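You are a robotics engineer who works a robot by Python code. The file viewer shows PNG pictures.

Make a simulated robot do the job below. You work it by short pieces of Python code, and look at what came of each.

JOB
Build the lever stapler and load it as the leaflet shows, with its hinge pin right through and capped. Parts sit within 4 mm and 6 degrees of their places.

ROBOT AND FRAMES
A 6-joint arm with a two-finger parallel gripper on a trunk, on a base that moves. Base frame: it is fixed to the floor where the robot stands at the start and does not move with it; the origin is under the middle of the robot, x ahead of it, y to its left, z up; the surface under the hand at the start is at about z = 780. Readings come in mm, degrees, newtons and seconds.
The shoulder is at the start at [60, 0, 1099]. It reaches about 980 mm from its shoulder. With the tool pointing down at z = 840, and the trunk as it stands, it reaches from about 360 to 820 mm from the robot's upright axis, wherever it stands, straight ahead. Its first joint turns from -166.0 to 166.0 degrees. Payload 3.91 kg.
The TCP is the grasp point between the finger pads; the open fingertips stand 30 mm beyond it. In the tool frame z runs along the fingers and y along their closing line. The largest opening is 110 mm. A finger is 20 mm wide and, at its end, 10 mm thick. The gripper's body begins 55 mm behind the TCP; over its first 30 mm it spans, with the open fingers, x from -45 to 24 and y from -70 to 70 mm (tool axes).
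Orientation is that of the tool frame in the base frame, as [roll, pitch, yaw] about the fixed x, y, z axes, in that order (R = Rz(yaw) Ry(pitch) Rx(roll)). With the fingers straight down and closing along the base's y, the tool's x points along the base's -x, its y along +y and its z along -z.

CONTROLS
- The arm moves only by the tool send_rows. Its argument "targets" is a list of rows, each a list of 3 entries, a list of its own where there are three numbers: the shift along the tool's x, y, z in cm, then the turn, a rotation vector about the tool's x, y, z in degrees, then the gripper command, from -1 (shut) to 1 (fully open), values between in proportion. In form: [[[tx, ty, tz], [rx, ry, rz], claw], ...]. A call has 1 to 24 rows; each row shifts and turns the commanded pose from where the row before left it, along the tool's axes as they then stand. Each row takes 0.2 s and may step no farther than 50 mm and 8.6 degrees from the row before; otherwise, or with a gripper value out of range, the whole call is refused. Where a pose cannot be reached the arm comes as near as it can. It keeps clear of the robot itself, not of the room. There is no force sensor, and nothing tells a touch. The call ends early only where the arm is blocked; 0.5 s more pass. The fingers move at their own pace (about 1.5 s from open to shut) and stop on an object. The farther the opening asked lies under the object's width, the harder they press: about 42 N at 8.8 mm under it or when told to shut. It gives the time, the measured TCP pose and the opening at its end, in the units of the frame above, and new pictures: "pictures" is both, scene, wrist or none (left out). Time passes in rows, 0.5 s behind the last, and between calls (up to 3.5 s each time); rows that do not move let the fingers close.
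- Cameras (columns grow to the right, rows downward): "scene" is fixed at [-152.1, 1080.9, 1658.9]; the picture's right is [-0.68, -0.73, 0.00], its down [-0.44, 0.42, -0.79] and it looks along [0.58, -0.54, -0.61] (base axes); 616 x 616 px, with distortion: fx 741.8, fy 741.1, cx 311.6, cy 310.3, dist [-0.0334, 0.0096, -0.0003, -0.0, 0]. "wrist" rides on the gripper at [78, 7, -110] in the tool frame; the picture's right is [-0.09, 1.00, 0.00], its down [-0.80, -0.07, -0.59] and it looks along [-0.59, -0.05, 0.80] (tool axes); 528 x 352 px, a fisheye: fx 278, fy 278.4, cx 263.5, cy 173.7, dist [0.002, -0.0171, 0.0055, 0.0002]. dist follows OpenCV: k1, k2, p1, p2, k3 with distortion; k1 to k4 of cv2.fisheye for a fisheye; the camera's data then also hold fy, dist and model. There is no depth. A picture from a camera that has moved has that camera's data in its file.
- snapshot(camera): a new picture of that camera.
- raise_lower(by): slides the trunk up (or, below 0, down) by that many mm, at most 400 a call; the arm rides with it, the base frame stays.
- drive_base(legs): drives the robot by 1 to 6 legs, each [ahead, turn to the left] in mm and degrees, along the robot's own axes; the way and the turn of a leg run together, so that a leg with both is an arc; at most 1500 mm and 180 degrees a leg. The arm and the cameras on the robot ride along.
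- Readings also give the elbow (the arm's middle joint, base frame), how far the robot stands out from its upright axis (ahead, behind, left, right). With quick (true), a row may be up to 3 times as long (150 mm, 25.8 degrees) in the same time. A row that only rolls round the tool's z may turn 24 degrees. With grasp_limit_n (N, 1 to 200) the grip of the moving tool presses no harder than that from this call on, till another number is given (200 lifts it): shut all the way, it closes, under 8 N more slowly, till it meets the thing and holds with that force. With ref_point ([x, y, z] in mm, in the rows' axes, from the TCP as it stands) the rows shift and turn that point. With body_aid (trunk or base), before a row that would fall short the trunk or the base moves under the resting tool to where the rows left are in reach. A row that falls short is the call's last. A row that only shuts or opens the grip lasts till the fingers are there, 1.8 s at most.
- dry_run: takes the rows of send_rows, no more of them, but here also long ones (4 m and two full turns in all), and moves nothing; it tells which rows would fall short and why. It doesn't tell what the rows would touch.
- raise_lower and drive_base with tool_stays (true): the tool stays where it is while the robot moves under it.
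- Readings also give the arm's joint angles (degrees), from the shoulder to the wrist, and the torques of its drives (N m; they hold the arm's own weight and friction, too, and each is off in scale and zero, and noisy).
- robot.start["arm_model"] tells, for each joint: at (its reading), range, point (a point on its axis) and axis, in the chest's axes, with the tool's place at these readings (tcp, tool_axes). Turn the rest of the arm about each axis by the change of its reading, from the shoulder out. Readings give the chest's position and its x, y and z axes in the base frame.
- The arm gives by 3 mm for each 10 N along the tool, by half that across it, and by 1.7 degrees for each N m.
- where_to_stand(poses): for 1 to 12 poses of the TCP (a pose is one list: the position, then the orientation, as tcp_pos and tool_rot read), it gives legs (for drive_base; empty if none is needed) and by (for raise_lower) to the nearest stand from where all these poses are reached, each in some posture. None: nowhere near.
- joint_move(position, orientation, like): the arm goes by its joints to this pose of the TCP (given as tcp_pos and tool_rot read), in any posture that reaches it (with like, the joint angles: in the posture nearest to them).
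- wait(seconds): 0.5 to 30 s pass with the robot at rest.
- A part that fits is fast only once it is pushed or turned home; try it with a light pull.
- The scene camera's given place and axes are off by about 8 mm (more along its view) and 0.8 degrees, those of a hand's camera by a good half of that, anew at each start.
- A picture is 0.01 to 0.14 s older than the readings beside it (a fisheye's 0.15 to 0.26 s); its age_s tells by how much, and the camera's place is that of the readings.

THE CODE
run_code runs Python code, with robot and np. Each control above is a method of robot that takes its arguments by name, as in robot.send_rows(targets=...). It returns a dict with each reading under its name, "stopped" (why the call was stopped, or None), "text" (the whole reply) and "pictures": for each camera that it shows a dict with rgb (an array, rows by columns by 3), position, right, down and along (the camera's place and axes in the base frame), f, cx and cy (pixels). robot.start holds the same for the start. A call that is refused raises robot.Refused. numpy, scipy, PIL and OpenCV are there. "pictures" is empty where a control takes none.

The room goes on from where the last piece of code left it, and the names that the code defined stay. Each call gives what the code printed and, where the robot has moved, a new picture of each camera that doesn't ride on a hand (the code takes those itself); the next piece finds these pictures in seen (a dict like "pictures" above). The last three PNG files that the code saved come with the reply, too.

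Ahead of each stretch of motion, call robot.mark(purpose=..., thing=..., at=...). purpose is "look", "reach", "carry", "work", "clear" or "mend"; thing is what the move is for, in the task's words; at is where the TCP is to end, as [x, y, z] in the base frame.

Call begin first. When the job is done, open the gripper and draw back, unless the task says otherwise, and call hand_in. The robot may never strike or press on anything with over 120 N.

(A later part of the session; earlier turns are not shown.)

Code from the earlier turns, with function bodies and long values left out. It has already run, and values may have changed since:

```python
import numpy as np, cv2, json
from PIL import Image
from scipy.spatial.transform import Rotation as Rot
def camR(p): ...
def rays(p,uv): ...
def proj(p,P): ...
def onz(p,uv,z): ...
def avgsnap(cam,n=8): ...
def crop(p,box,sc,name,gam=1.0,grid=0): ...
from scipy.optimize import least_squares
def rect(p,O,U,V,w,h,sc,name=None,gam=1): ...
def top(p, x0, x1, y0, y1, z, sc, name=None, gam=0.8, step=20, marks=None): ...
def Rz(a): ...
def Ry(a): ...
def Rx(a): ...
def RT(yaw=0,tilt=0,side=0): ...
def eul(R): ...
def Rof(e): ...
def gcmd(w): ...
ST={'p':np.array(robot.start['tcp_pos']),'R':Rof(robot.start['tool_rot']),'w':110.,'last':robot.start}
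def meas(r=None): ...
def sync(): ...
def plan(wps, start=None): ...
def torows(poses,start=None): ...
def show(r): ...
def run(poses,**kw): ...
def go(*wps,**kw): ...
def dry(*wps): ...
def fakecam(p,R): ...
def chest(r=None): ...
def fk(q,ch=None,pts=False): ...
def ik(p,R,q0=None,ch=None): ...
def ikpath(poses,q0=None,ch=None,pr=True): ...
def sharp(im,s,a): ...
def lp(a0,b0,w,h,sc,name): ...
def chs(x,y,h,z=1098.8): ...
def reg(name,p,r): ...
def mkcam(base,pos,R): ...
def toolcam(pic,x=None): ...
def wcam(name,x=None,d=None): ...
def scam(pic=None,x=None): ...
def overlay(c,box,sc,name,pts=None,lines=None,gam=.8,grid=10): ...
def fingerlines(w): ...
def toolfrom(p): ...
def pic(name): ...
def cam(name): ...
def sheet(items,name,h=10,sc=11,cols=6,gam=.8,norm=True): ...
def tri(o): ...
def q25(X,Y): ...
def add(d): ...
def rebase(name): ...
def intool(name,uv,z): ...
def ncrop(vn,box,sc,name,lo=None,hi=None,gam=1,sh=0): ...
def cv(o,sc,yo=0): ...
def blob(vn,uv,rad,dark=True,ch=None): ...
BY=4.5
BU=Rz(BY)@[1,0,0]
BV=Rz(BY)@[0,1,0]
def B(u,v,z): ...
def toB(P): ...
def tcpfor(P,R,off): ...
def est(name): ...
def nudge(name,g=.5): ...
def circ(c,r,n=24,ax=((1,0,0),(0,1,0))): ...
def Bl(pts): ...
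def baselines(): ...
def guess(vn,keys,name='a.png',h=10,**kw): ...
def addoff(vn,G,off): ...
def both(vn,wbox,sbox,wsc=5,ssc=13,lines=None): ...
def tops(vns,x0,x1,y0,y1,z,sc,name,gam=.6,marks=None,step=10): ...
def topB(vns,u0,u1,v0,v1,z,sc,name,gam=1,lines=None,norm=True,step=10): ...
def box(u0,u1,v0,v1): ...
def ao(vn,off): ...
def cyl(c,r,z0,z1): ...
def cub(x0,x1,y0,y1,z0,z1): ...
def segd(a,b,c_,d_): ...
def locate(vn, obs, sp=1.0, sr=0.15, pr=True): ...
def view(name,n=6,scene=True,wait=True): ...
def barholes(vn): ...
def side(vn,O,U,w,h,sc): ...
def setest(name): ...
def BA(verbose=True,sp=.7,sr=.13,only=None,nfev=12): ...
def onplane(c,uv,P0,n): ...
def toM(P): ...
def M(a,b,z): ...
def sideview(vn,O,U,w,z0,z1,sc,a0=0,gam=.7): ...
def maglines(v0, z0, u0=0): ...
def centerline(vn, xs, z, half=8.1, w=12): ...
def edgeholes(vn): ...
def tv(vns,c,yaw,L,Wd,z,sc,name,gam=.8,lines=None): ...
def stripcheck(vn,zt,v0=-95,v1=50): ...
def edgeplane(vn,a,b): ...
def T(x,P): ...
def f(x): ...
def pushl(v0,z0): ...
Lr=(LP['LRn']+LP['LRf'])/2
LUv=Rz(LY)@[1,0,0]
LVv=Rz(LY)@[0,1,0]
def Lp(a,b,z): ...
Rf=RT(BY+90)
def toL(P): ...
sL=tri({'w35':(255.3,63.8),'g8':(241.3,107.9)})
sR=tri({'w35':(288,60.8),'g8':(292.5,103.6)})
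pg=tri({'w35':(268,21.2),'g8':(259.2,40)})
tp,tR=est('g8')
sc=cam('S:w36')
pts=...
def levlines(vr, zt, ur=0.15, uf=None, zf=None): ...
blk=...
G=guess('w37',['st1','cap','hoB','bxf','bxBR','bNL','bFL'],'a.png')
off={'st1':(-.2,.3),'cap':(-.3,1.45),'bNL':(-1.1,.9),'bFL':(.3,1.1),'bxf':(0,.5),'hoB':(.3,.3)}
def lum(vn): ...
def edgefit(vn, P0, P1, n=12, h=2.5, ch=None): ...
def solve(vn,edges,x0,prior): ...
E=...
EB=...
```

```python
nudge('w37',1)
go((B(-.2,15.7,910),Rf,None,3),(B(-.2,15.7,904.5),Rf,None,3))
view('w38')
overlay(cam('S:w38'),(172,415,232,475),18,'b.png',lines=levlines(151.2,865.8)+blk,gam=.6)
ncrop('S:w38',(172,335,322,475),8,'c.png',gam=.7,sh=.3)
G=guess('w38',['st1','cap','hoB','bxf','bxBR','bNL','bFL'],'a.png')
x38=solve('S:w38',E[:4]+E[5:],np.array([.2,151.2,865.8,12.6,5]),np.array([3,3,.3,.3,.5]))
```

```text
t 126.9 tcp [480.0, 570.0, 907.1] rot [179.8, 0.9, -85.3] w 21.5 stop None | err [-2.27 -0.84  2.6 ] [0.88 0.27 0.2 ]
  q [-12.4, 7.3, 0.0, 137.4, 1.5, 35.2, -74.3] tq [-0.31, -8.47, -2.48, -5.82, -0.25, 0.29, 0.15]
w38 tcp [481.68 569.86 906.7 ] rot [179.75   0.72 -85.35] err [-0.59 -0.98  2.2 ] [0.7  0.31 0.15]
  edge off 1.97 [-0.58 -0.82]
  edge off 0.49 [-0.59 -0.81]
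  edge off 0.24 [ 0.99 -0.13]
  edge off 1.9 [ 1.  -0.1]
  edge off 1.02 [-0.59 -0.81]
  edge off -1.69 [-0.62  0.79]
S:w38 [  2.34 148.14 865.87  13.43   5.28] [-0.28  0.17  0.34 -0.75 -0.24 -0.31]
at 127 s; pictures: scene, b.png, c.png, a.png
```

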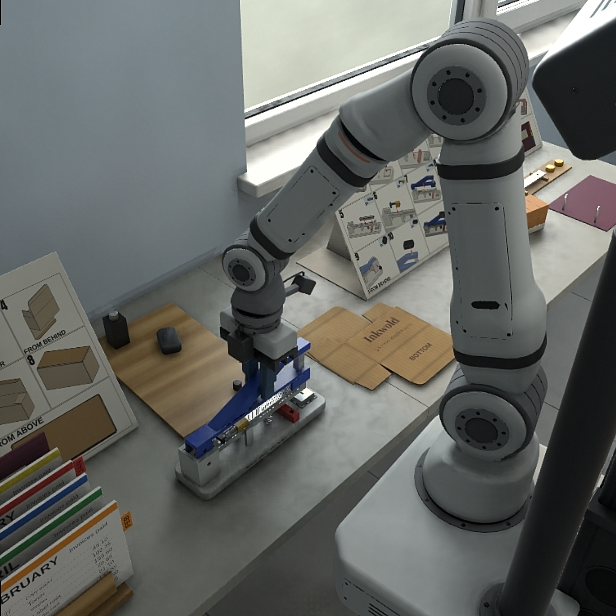

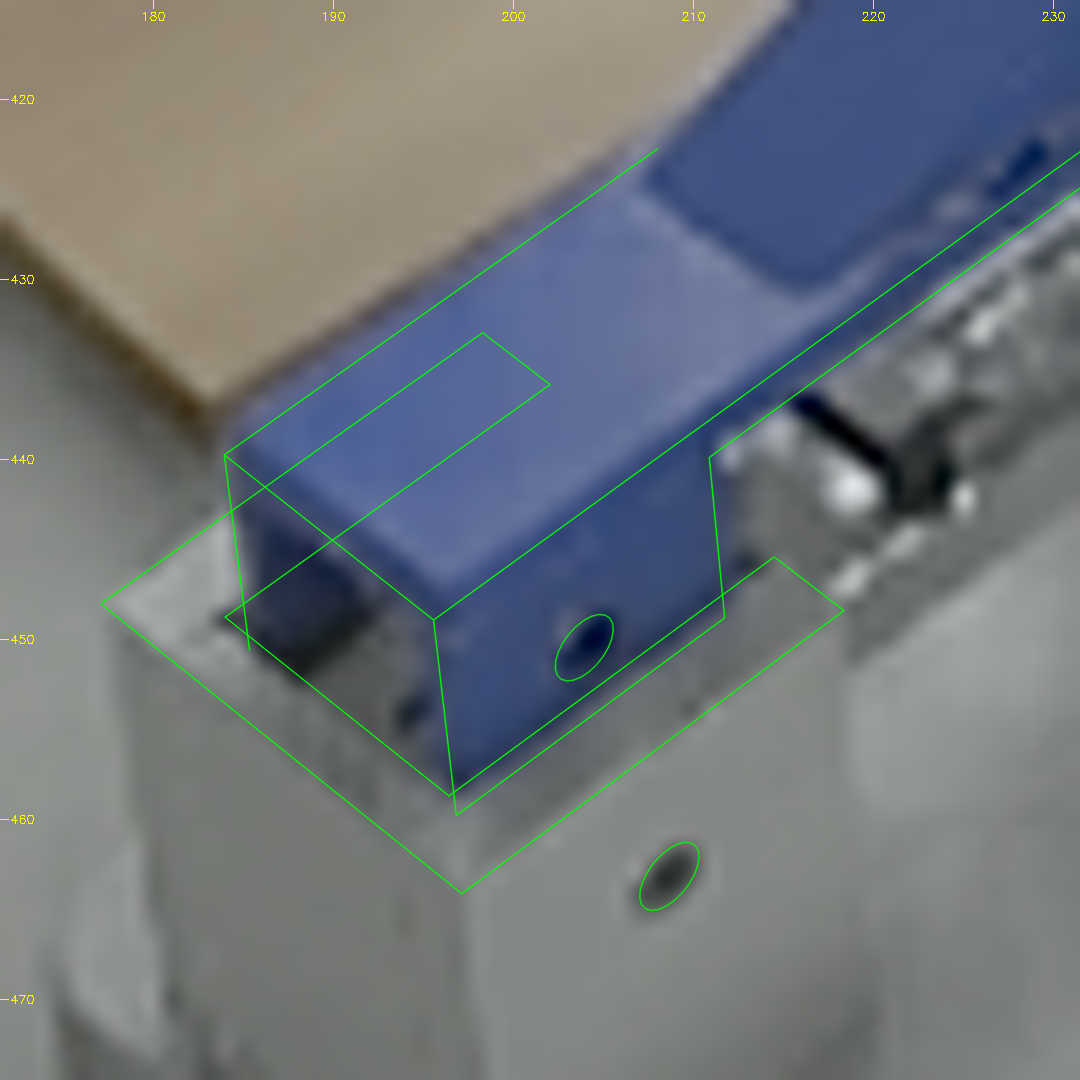

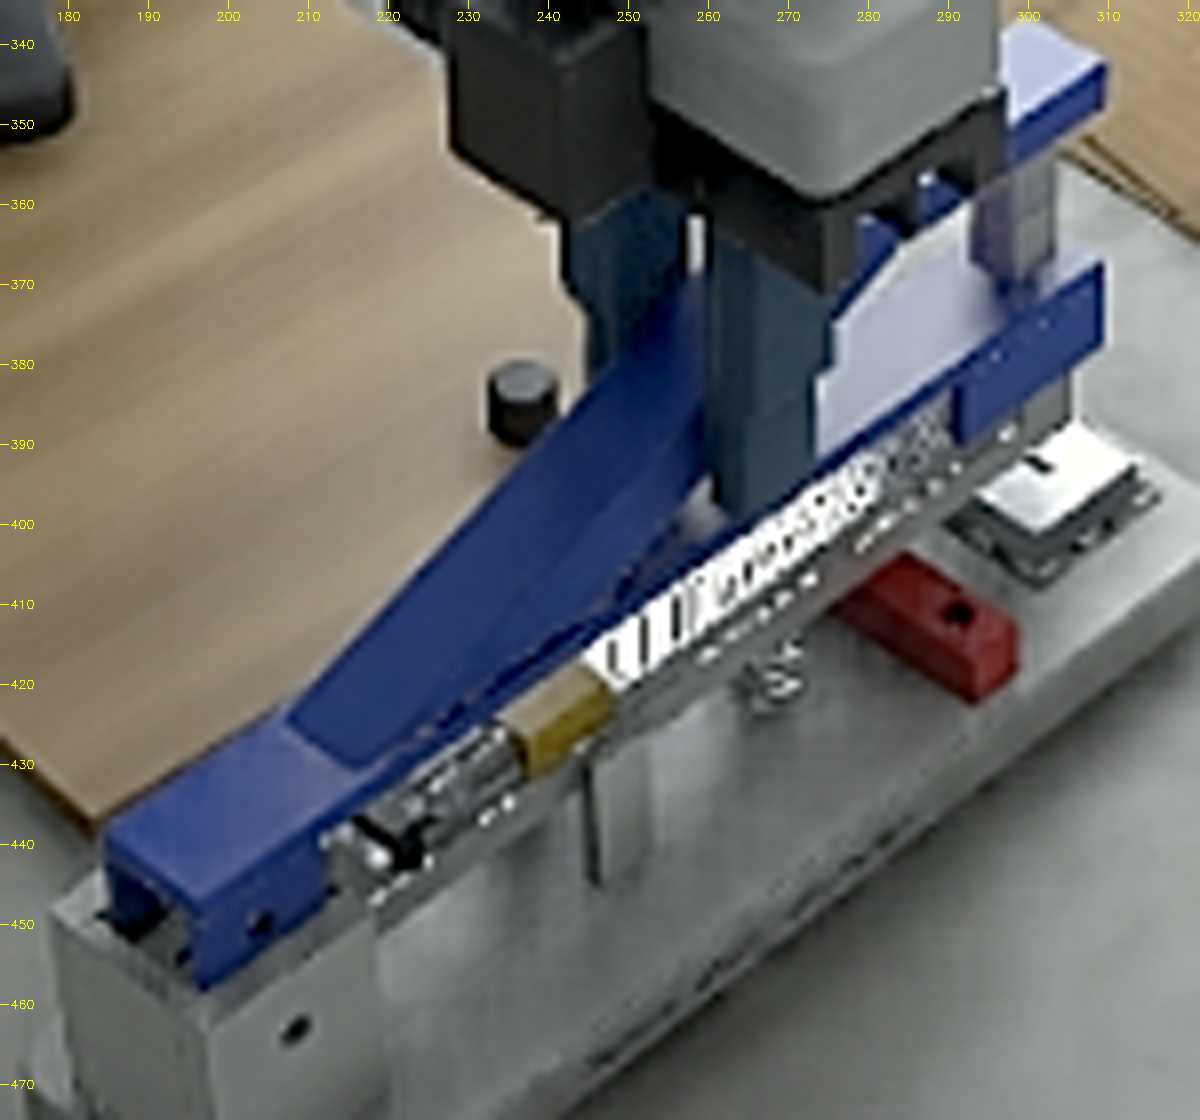

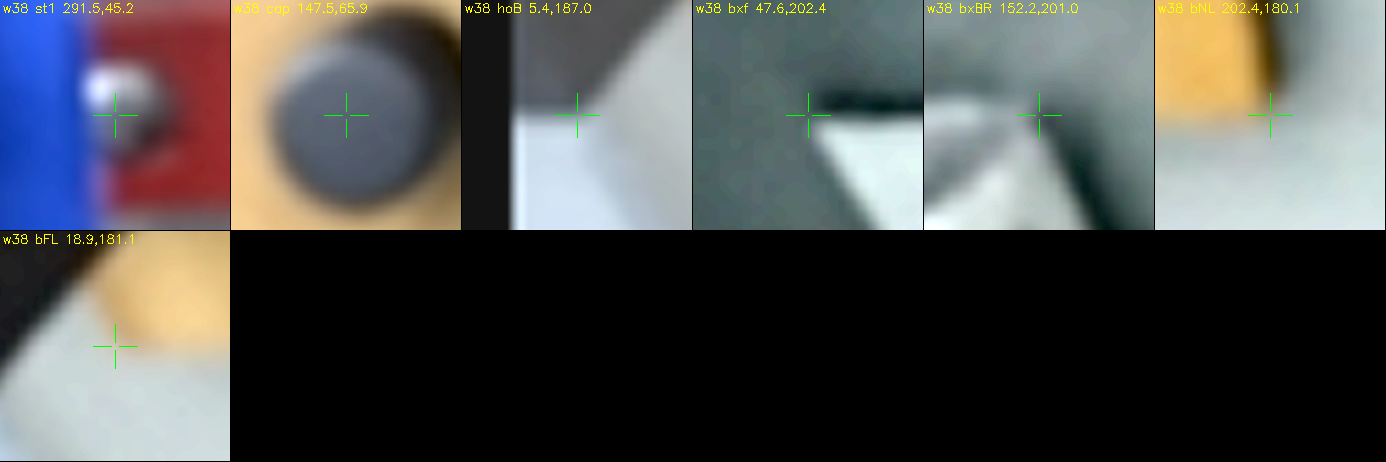

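```python
off={'st1':(1.2,-.1),'cap':(.4,.9),'bNL':(-.6,.9),'bFL':(.3,.7),'bxf':(0,.3),'hoB':(.3,.3)}
locate('w38',[(k,(G[k][0]+o[0],G[k][1]+o[1])) for k,o in off.items()],sp=1.2)
print(Rot.from_matrix(est('w38')[1]).as_euler('xyz',degrees=True))
x38=solve('S:w38',E[:4]+E[5:],np.array([-.5,150.7,869.7,12.6,5]),np.array([3,3,.3,.3,.5]))
x37=solve('S:w37',E[:4]+E[5:],np.array([.5,152,874.4,12.6,5]),np.array([3,3,.3,.3,.5]))
x36=solve('S:w36',E[:4]+E[5:],np.array([2.5,148,887.2,12.6,5]),np.array([3,3,.3,.3,.5]))
for vn in['w36','w37','w38']:
    p,R=est(vn); print(vn,toB(p),'rear',toB(p+R@np.array([-135.5,0,38.5])),'ear bottom',toB(p+R@np.array([-135.5,0,61.2])),'front',toB(p+R@np.array([99,0,61.2])))
sheet([('w37','seamL',(241.2,106.4)),('w37','seamR',(292.2,102.3)),('w37','peg',(259.5,39.8)),('w38','seamL',(241.2,106.4)),('w38','seamR',(292.2,102.3)),('w38','peg',(259.5,39.8))],'a.png',h=16,sc=9,cols=3)
overlay(cam('S:w38'),(172,415,232,475),18,'b.png',lines=levlines(x38[1],x38[2],x38[0])+blk,gam=.6)
crop(pic('w38'),(150,0,400,230),5,'c.png',.8,10)
```

```text
w38 d [ 0.4  -0.09 -0.83 -0.06 -0.05 -0.01] res [-0.5  0.5 -0.1 -0.4  1.  -0.2 -0.2 -0.3  0.1  0.2 -0.3  0.2] tcp B [ -1.25  14.83 906.07] ST B [ -0.2  15.7 904.5]
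[179.82   0.7  -85.29]
  edge off 0.82 [-0.58 -0.82]
  edge off -0.71 [-0.59 -0.81]
  edge off -0.28 [ 0.99 -0.13]
  edge off 0.01 [ 1.   -0.09]
  edge off -0.26 [-0.59 -0.81]
  edge off -0.01 [-0.62  0.79]
S:w38 [ -0.27 150.74 869.71  13.14   5.53] [-0.38  0.32 -0.06  0.1   0.08  0.03]
  edge off -0.03 [-0.57 -0.82]
  edge off -0.14 [-0.59 -0.81]
  edge off -0.3 [ 0.99 -0.13]
  edge off -0.08 [ 1.  -0.1]
  edge off 0.19 [-0.58 -0.81]
  edge off -0.32 [-0.62  0.79]
S:w37 [  0.7  151.93 874.4   12.63   5.24] [ 0.16  0.14  0.25  0.05 -0.09  0.27]
  edge off 0.14 [-0.57 -0.82]
  edge off -0.06 [-0.58 -0.81]
  edge off -0.47 [ 0.99 -0.13]
  edge off -0.4 [ 1.   -0.09]
  edge off 0.4 [-0.58 -0.81]
  edge off -0.24 [-0.61  0.79]
S:w36 [  3.01 148.08 887.2   12.61   5.35] [ 0.15  0.2   0.2   0.13 -0.1   0.3 ]
w36 [  1.38  12.58 925.83] rear [  2.11 148.18 887.69] ear bottom [  2.13 148.24 864.99] front [  0.9  -86.26 864.37]
w37 [  0.12  16.76 913.12] rear [ -0.08 152.3  874.75] ear bottom [ -0.09 152.32 852.05] front [  0.26 -82.18 851.82]
w38 [ -1.25  14.83 906.07] rear [ -1.87 150.79 869.23] ear bottom [ -1.94 151.07 846.53] front [ -1.08 -83.41 843.66]
at 127 s; pictures: a.png, b.png, c.png
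```

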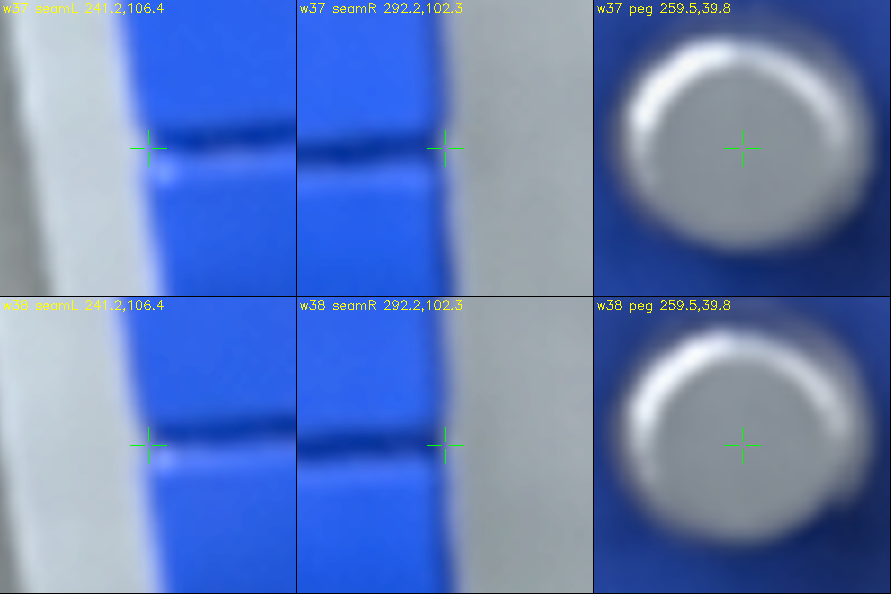

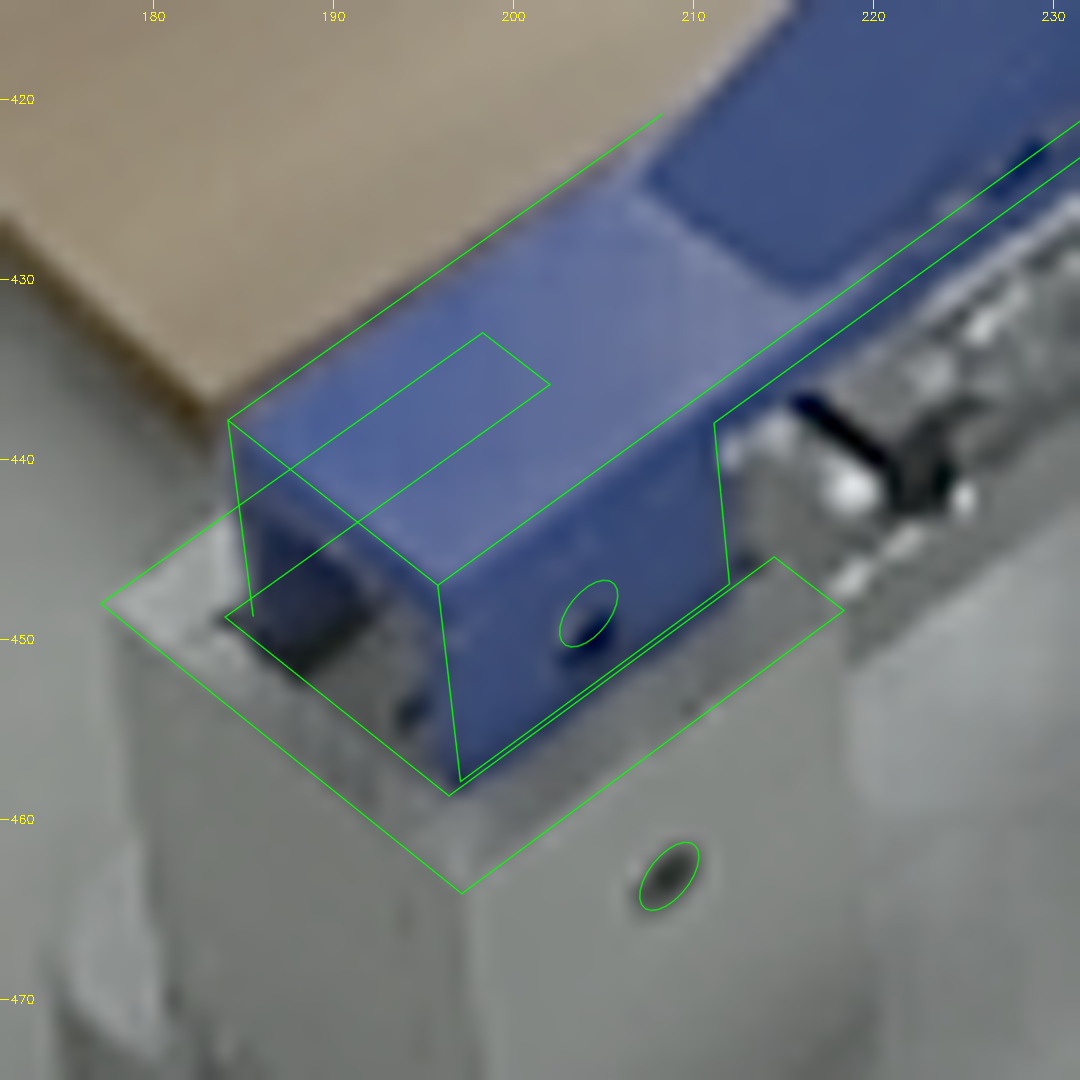

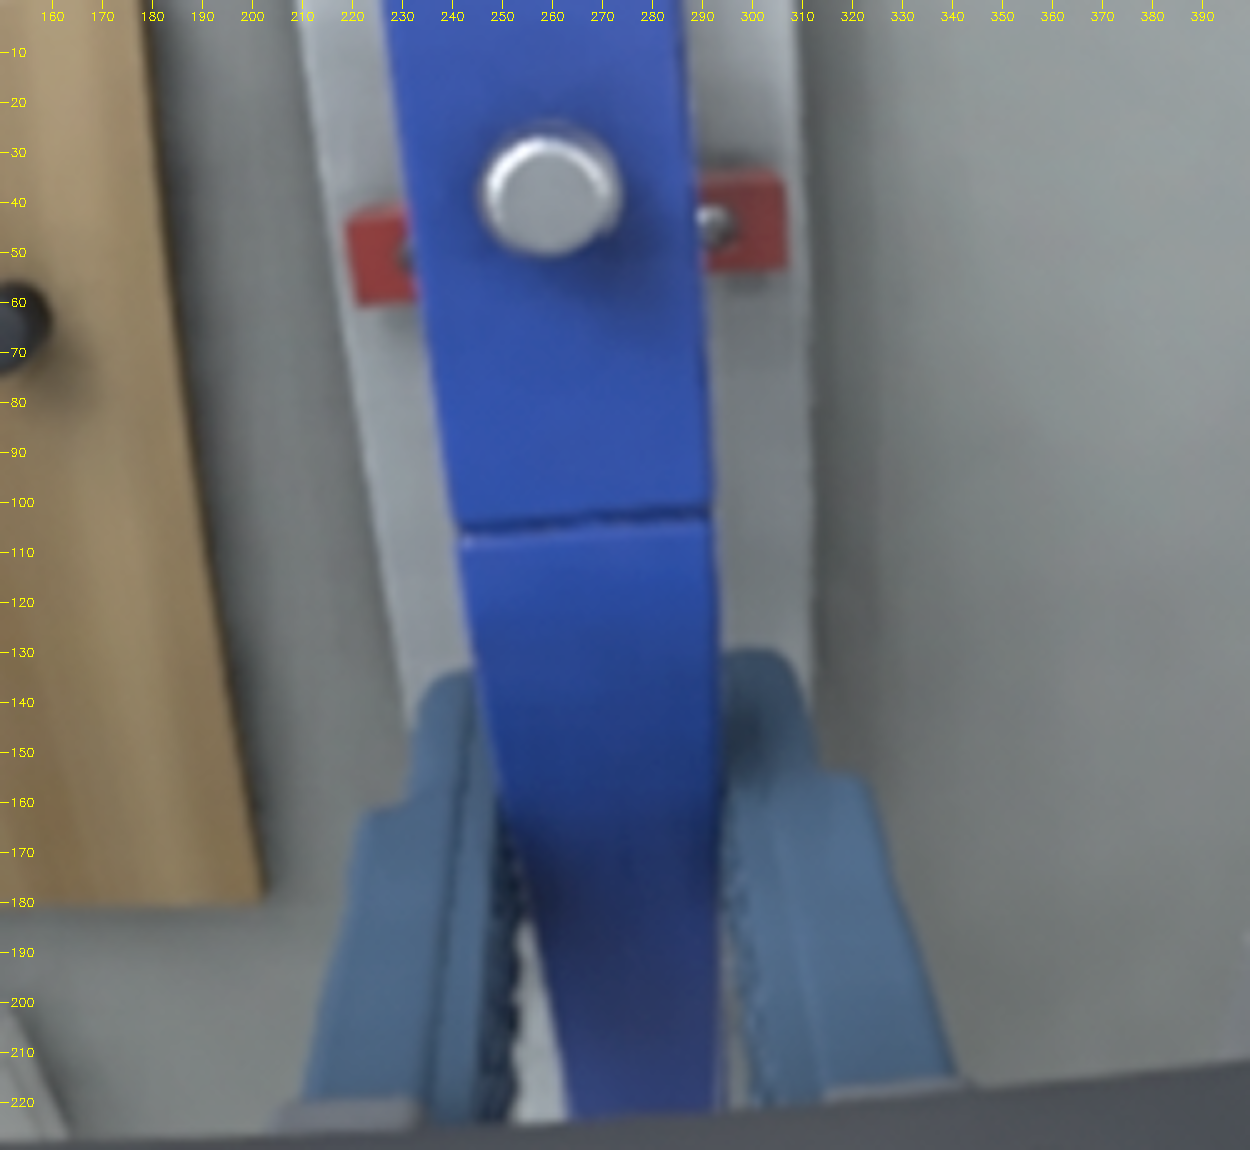

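```python
Rf2=RT(BY+90-.12)
go((B(.5,15.9,905.3),Rf2,None,3),(B(1.2,16,905),Rf2,None,3))
view('w39')
G=guess('w39',['st1','cap','hoB','bxf','bxBR','bNL','bFL'],'a.png')
overlay(cam('S:w39'),(172,415,232,475),18,'b.png',lines=levlines(151.2,866.5)+blk,gam=.6)
p,R=est('w39'); print(toB(p),'rear',toB(p+R@np.array([-135.5,0,38.5])),'front',toB(p+R@np.array([99,0,61.2])))
```

```text
t 128.1 tcp [482.0, 569.9, 906.2] rot [179.8, 0.7, -85.3] w 21.5 stop None | err [-1.64 -1.34  1.2 ] [0.68 0.25 0.32]
  q [-12.5, 7.5, 0.0, 137.2, 1.3, 35.4, -74.1] tq [0.37, -9.81, -2.47, -6.2, -0.31, -0.09, 0.3]
w39 tcp [483.96 569.95 903.17] rot [179.83  -0.33 -85.62] err [ 0.32 -1.29 -1.83] [-0.34  0.14  0.  ]
[  0.7   15.52 903.93] rear [  0.9  150.84 864.8 ] front [  0.42 -83.76 843.19]
at 129 s; pictures: scene, a.png, b.png
```

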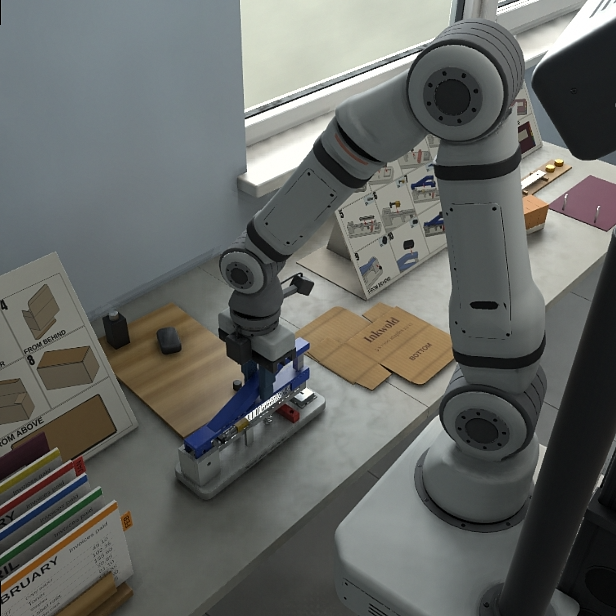

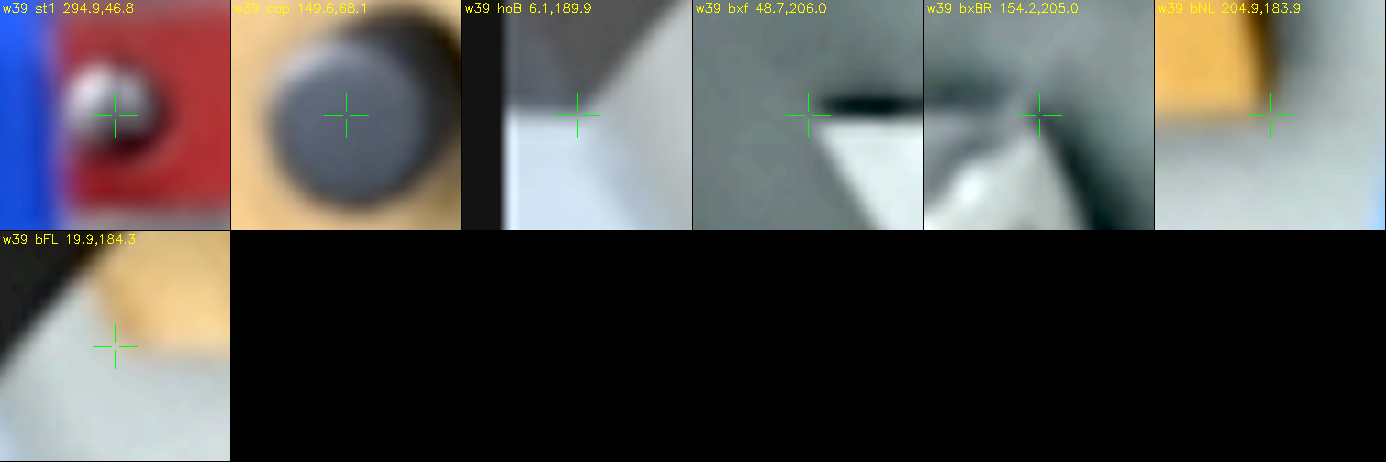

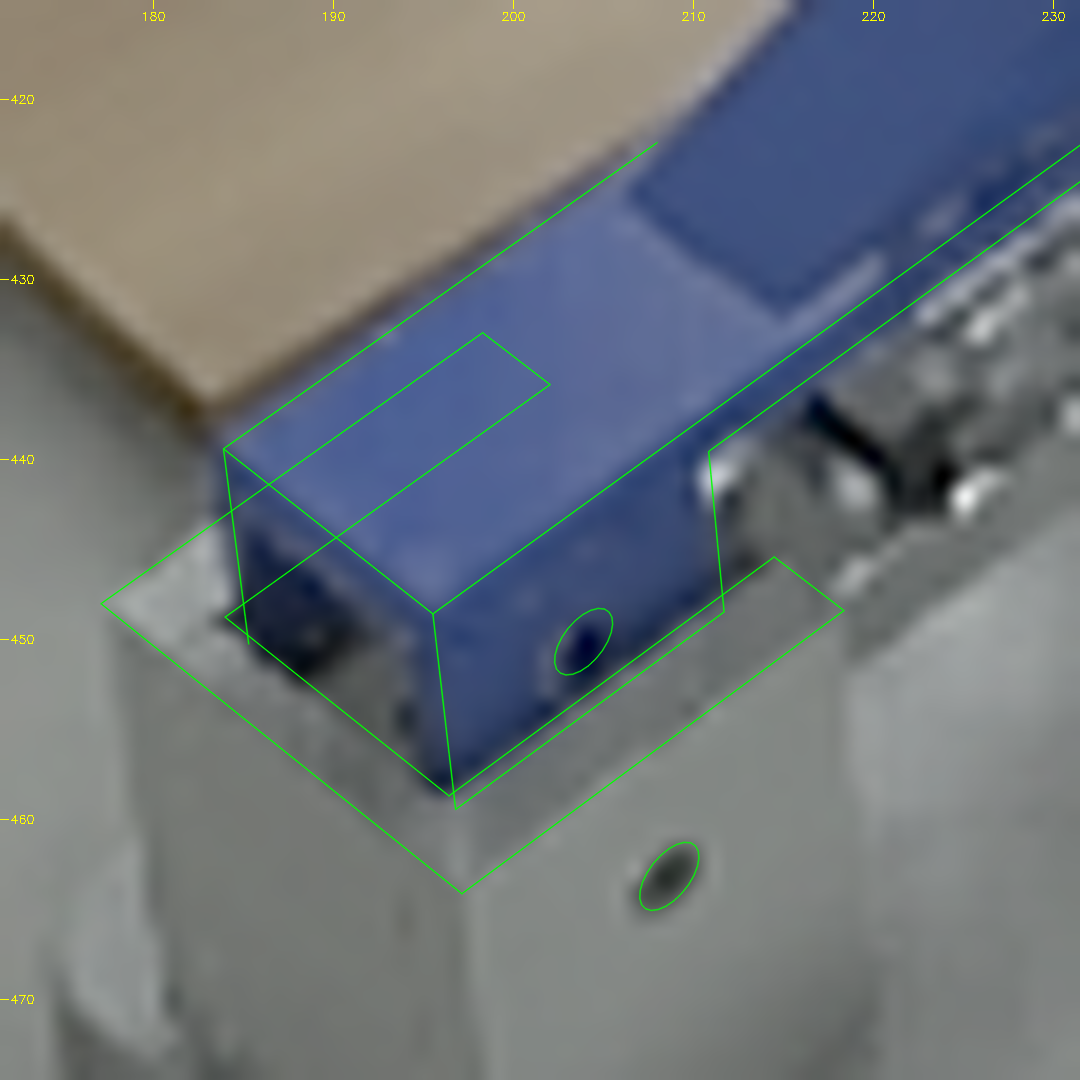

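```python
off={'st1':(.3,0),'cap':(.2,.9),'bNL':(-.7,.4),'bFL':(.5,.8),'bxf':(.2,.3),'hoB':(.5,0)}
locate('w39',[(k,(G[k][0]+o[0],G[k][1]+o[1])) for k,o in off.items()],sp=1.2)
p,R=est('w39'); print(toB(p),'rear',toB(p+R@np.array([-135.5,0,38.5])),'front',toB(p+R@np.array([99,0,61.2])))
go((B(1.0,16.2,897),Rf2,None,2.7))
view('w40')
overlay(cam('S:w40'),(172,415,232,475),18,'b.png',lines=levlines(151.4,859)+blk,gam=.6)
ncrop('S:w40',(172,335,322,475),8,'c.png',gam=.7,sh=.3)
p,R=est('w40'); print(toB(p),'rear',toB(p+R@np.array([-135.5,0,38.5])),'front',toB(p+R@np.array([99,0,61.2])),ST['last']['joint torques'] if 'joint torques' in ST['last'] else ST['last'].keys())
```

```text
w39 d [-0.08 -0.22 -0.06 -0.06 -0.03 -0.05] res [-0.4  0.4 -0.1 -0.4  0.8 -0.  -0.2 -0.5  0.1  0.  -0.3  0.4] tcp B [  0.6   15.3  903.87] ST B [  1.2  16.  905. ]
[  0.6   15.3  903.87] rear [  0.95 150.58 864.6 ] front [  0.26 -84.04 843.24]
t 129.4 tcp [482.6, 570.9, 895.2] rot [179.9, -0.2, -85.6] w 21.5 stop None | err [-0.83 -0.53 -1.8 ] [-0.21  0.08  0.02]
  q [-13.0, 8.8, 0.0, 137.7, -0.4, 33.6, -71.8] tq [0.35, -11.84, -2.23, -5.96, -0.08, 0.19, 0.15]
w40 tcp [482.03 570.18 896.32] rot [179.94  -0.38 -85.59] err [-1.4  -1.25 -0.68] [-0.38  0.03  0.03]
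[ -0.37  15.47 895.91] rear [ -0.18 150.77 856.73] front [ -0.57 -83.84 835.21] [0.78, -11.72, -2.49, -6.73, -0.15, 0.27, 0.11]
at 130 s; pictures: scene, b.png, c.png
```

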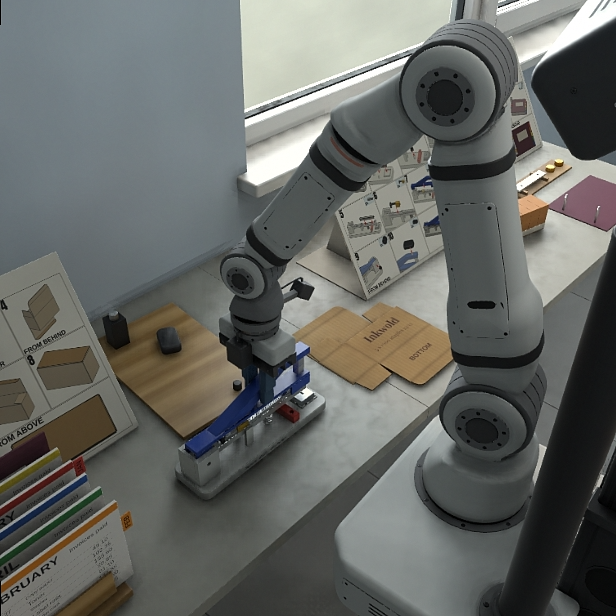

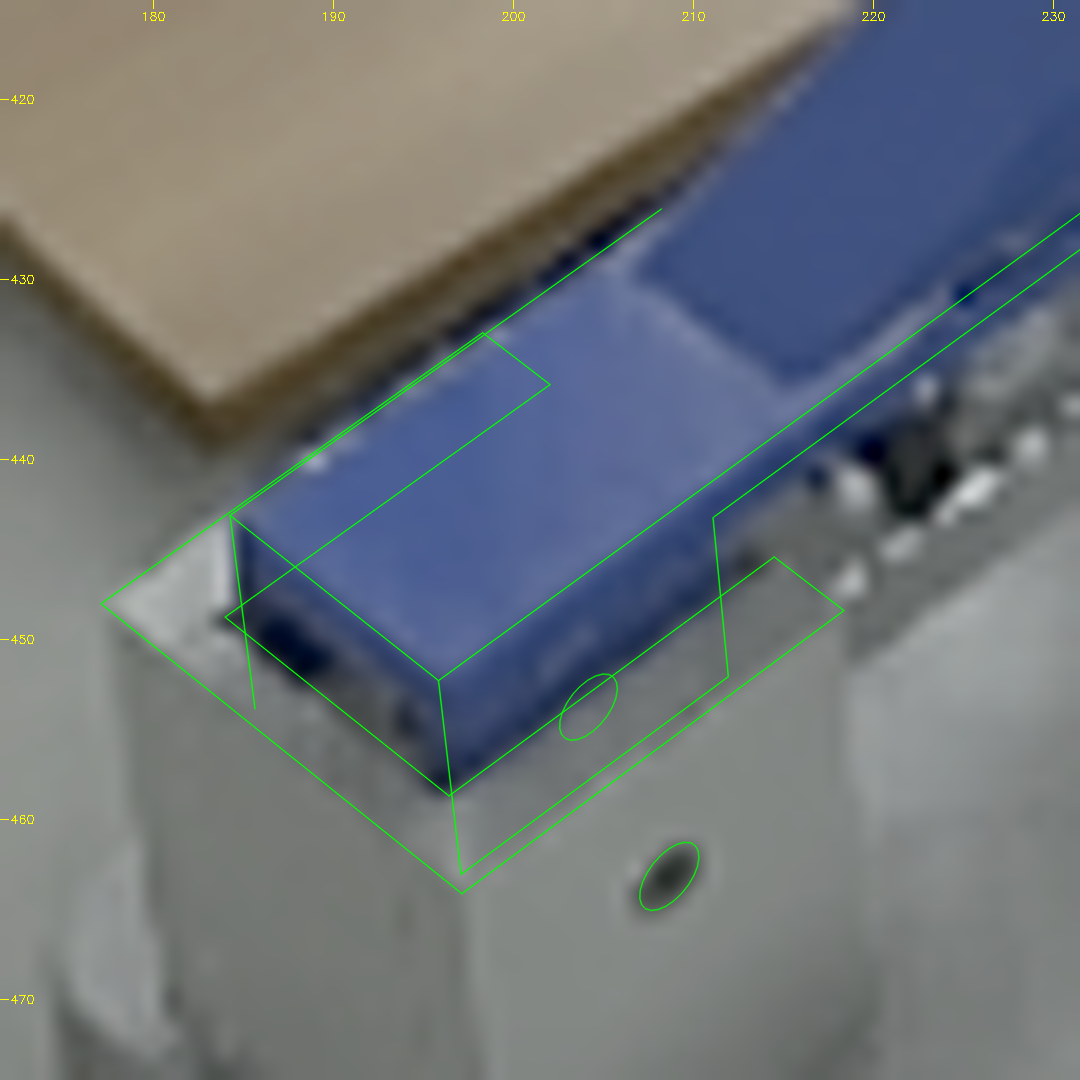

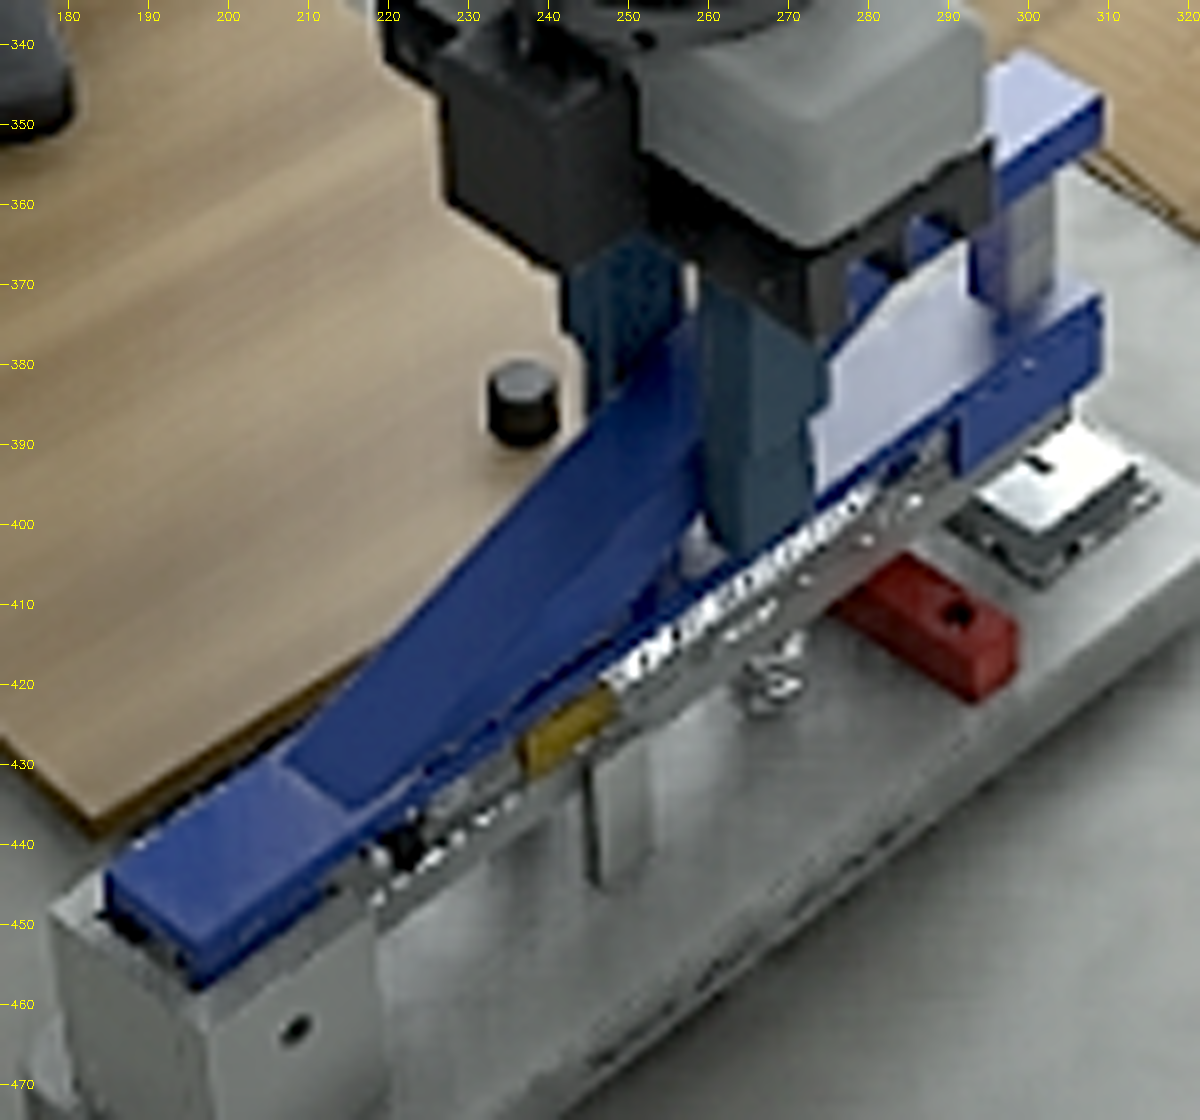

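```python
T=[]
for vn,x in[('S:w36',(3.0,148.1,887.2)),('S:w37',(.7,151.9,874.4)),('S:w38',(-.8,150.7,869.7)),('S:w39',(.4,151.3,867))]:
    im=rect(cam(vn),B(x[0]-12.6,x[1]+4,x[2]+4),-BV,(0,0,-1),40,32,14).astype(float)
    im=(np.clip(im/140,0,1)**.7*255).astype(np.uint8).copy()
    for a in(0,14,28): cv2.line(im,((a+4)*14,0),((a+4)*14,448),(0,255,0),1)
    for z in(0,15,22.7): cv2.line(im,(0,int((z+4)*14)),(560,int((z+4)*14)),(0,255,0),1)
    T.append(im)
im=rect(cam('S:w40'),B(-21.45,156,851),-BV,(0,0,-1),40,32,14).astype(float); im=(np.clip(im/140,0,1)**.7*255).astype(np.uint8).copy()
for a in(0,14,28): cv2.line(im,((a+4)*14,0),((a+4)*14,448),(0,255,0),1)
for z in(0,15,22.7): cv2.line(im,(0,int((z+4)*14)),(560,int((z+4)*14)),(0,255,0),1)
T+= [im,im*0]
Image.fromarray(np.vstack([np.hstack(T[:3]),np.hstack(T[3:])])).save('a.png')
x40=solve('S:w40',[E[1],E[5],E[6],lambda x:(B(x[0]+x[3],x[1],x[2]-2),B(x[0]+x[3],x[1],x[2]-8))],np.array([.15,151.4,859,12.6,5.3]),np.array([.4,3,3,.1,.1]))
```

```text
edge off 1.92 [-0.59 -0.81]
  edge off -0.13 [-0.59 -0.81]
  edge off -0.09 [-0.62  0.78]
  edge off -0.03 [ 0.99 -0.13]
S:w40 [  0.22 151.82 860.7   12.57   5.23] [-1.13  0.91 -0.22 -0.23]
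at 130 s; pictures: a.png
```

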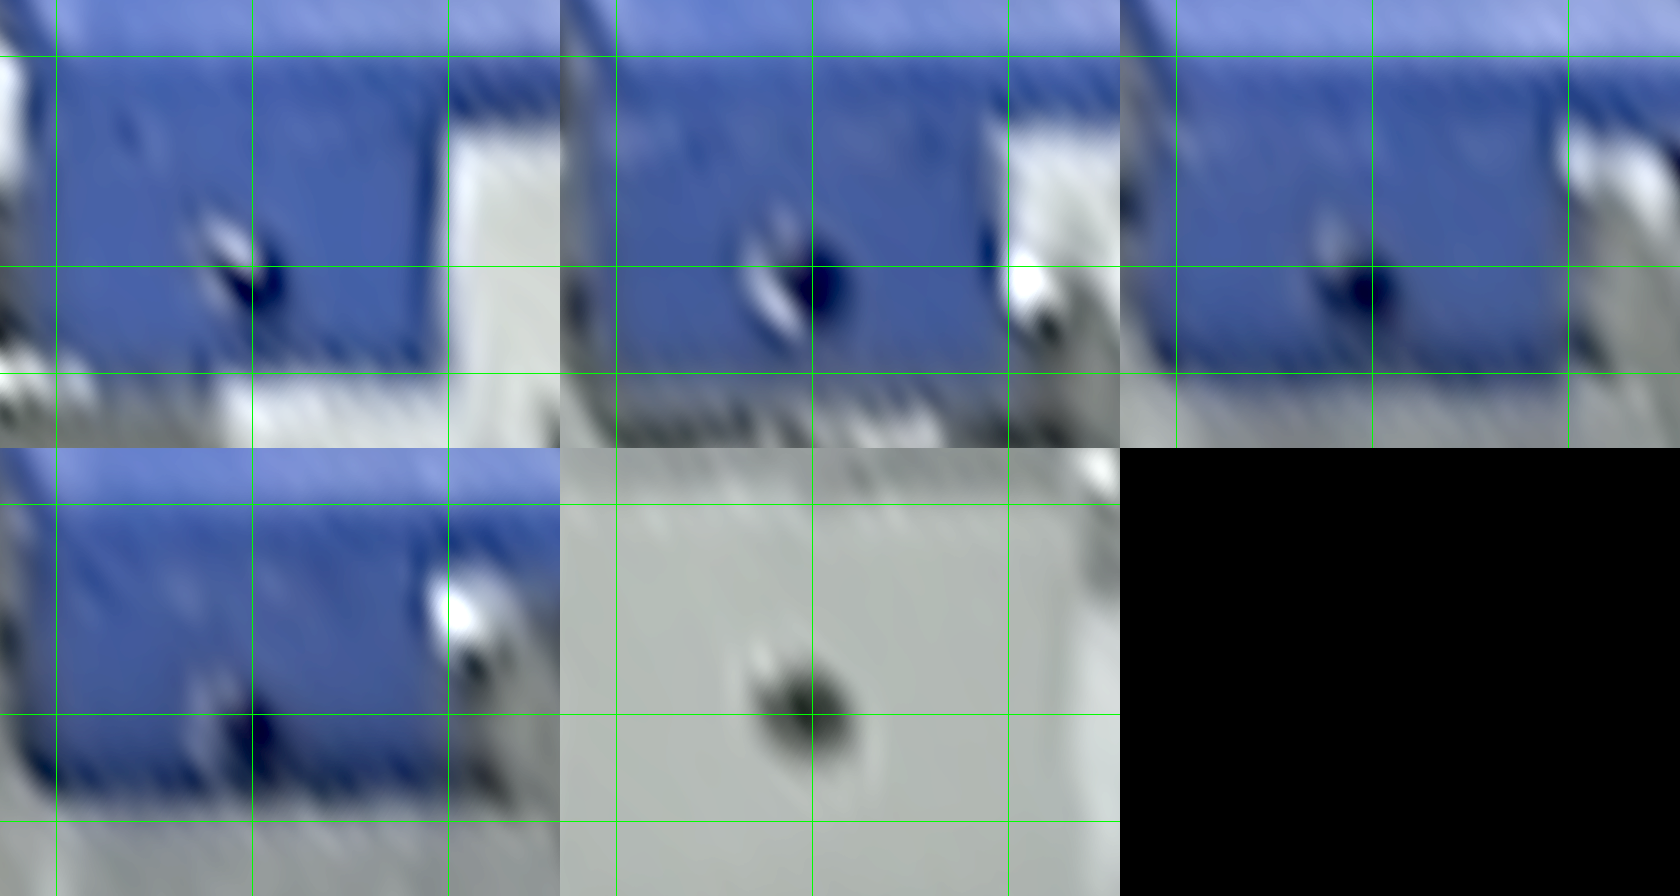

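```python
go((B(1.0,16.4,886.5),Rf2,None,2.7))
view('w41')
overlay(cam('S:w41'),(172,415,232,475),18,'b.png',lines=levlines(151.7,848)+blk,gam=.6)
ncrop('S:w41',(172,335,322,475),8,'c.png',gam=.7,sh=.3)
overlay(cam('S:w41'),(270,345,330,410),16,'a.png',lines=levlines(151.7,848)+maglines(138,821.9,.2),gam=.6)
p,R=est('w41'); print(toB(p),'rear',toB(p+R@np.array([-135.5,0,38.5])),'front',toB(p+R@np.array([99,0,61.2])),ST['last']['joint torques'])
```

```text
t 131.0 tcp [482.7, 571.1, 887.2] rot [-180.0, -0.2, -85.6] w 21.5 stop None | err [-0.71 -0.53  0.7 ] [-0.2  -0.02  0.02]
  q [-13.1, 10.1, 0.0, 138.1, -0.4, 31.8, -71.8] tq [0.66, -11.78, -2.48, -6.14, -0.19, 0.23, 0.14]
w41 tcp [483.35 569.45 886.44] rot [179.96  -0.29 -85.73] err [-0.06 -2.17 -0.06] [-0.29  0.02 -0.11]
[  0.46  15.09 886.87] rear [  0.83 150.42 847.79] front [  0.15 -84.17 826.09] [0.76, -11.76, -2.35, -6.46, -0.13, 0.29, 0.1]
at 132 s; pictures: scene, b.png, c.png, a.png
```

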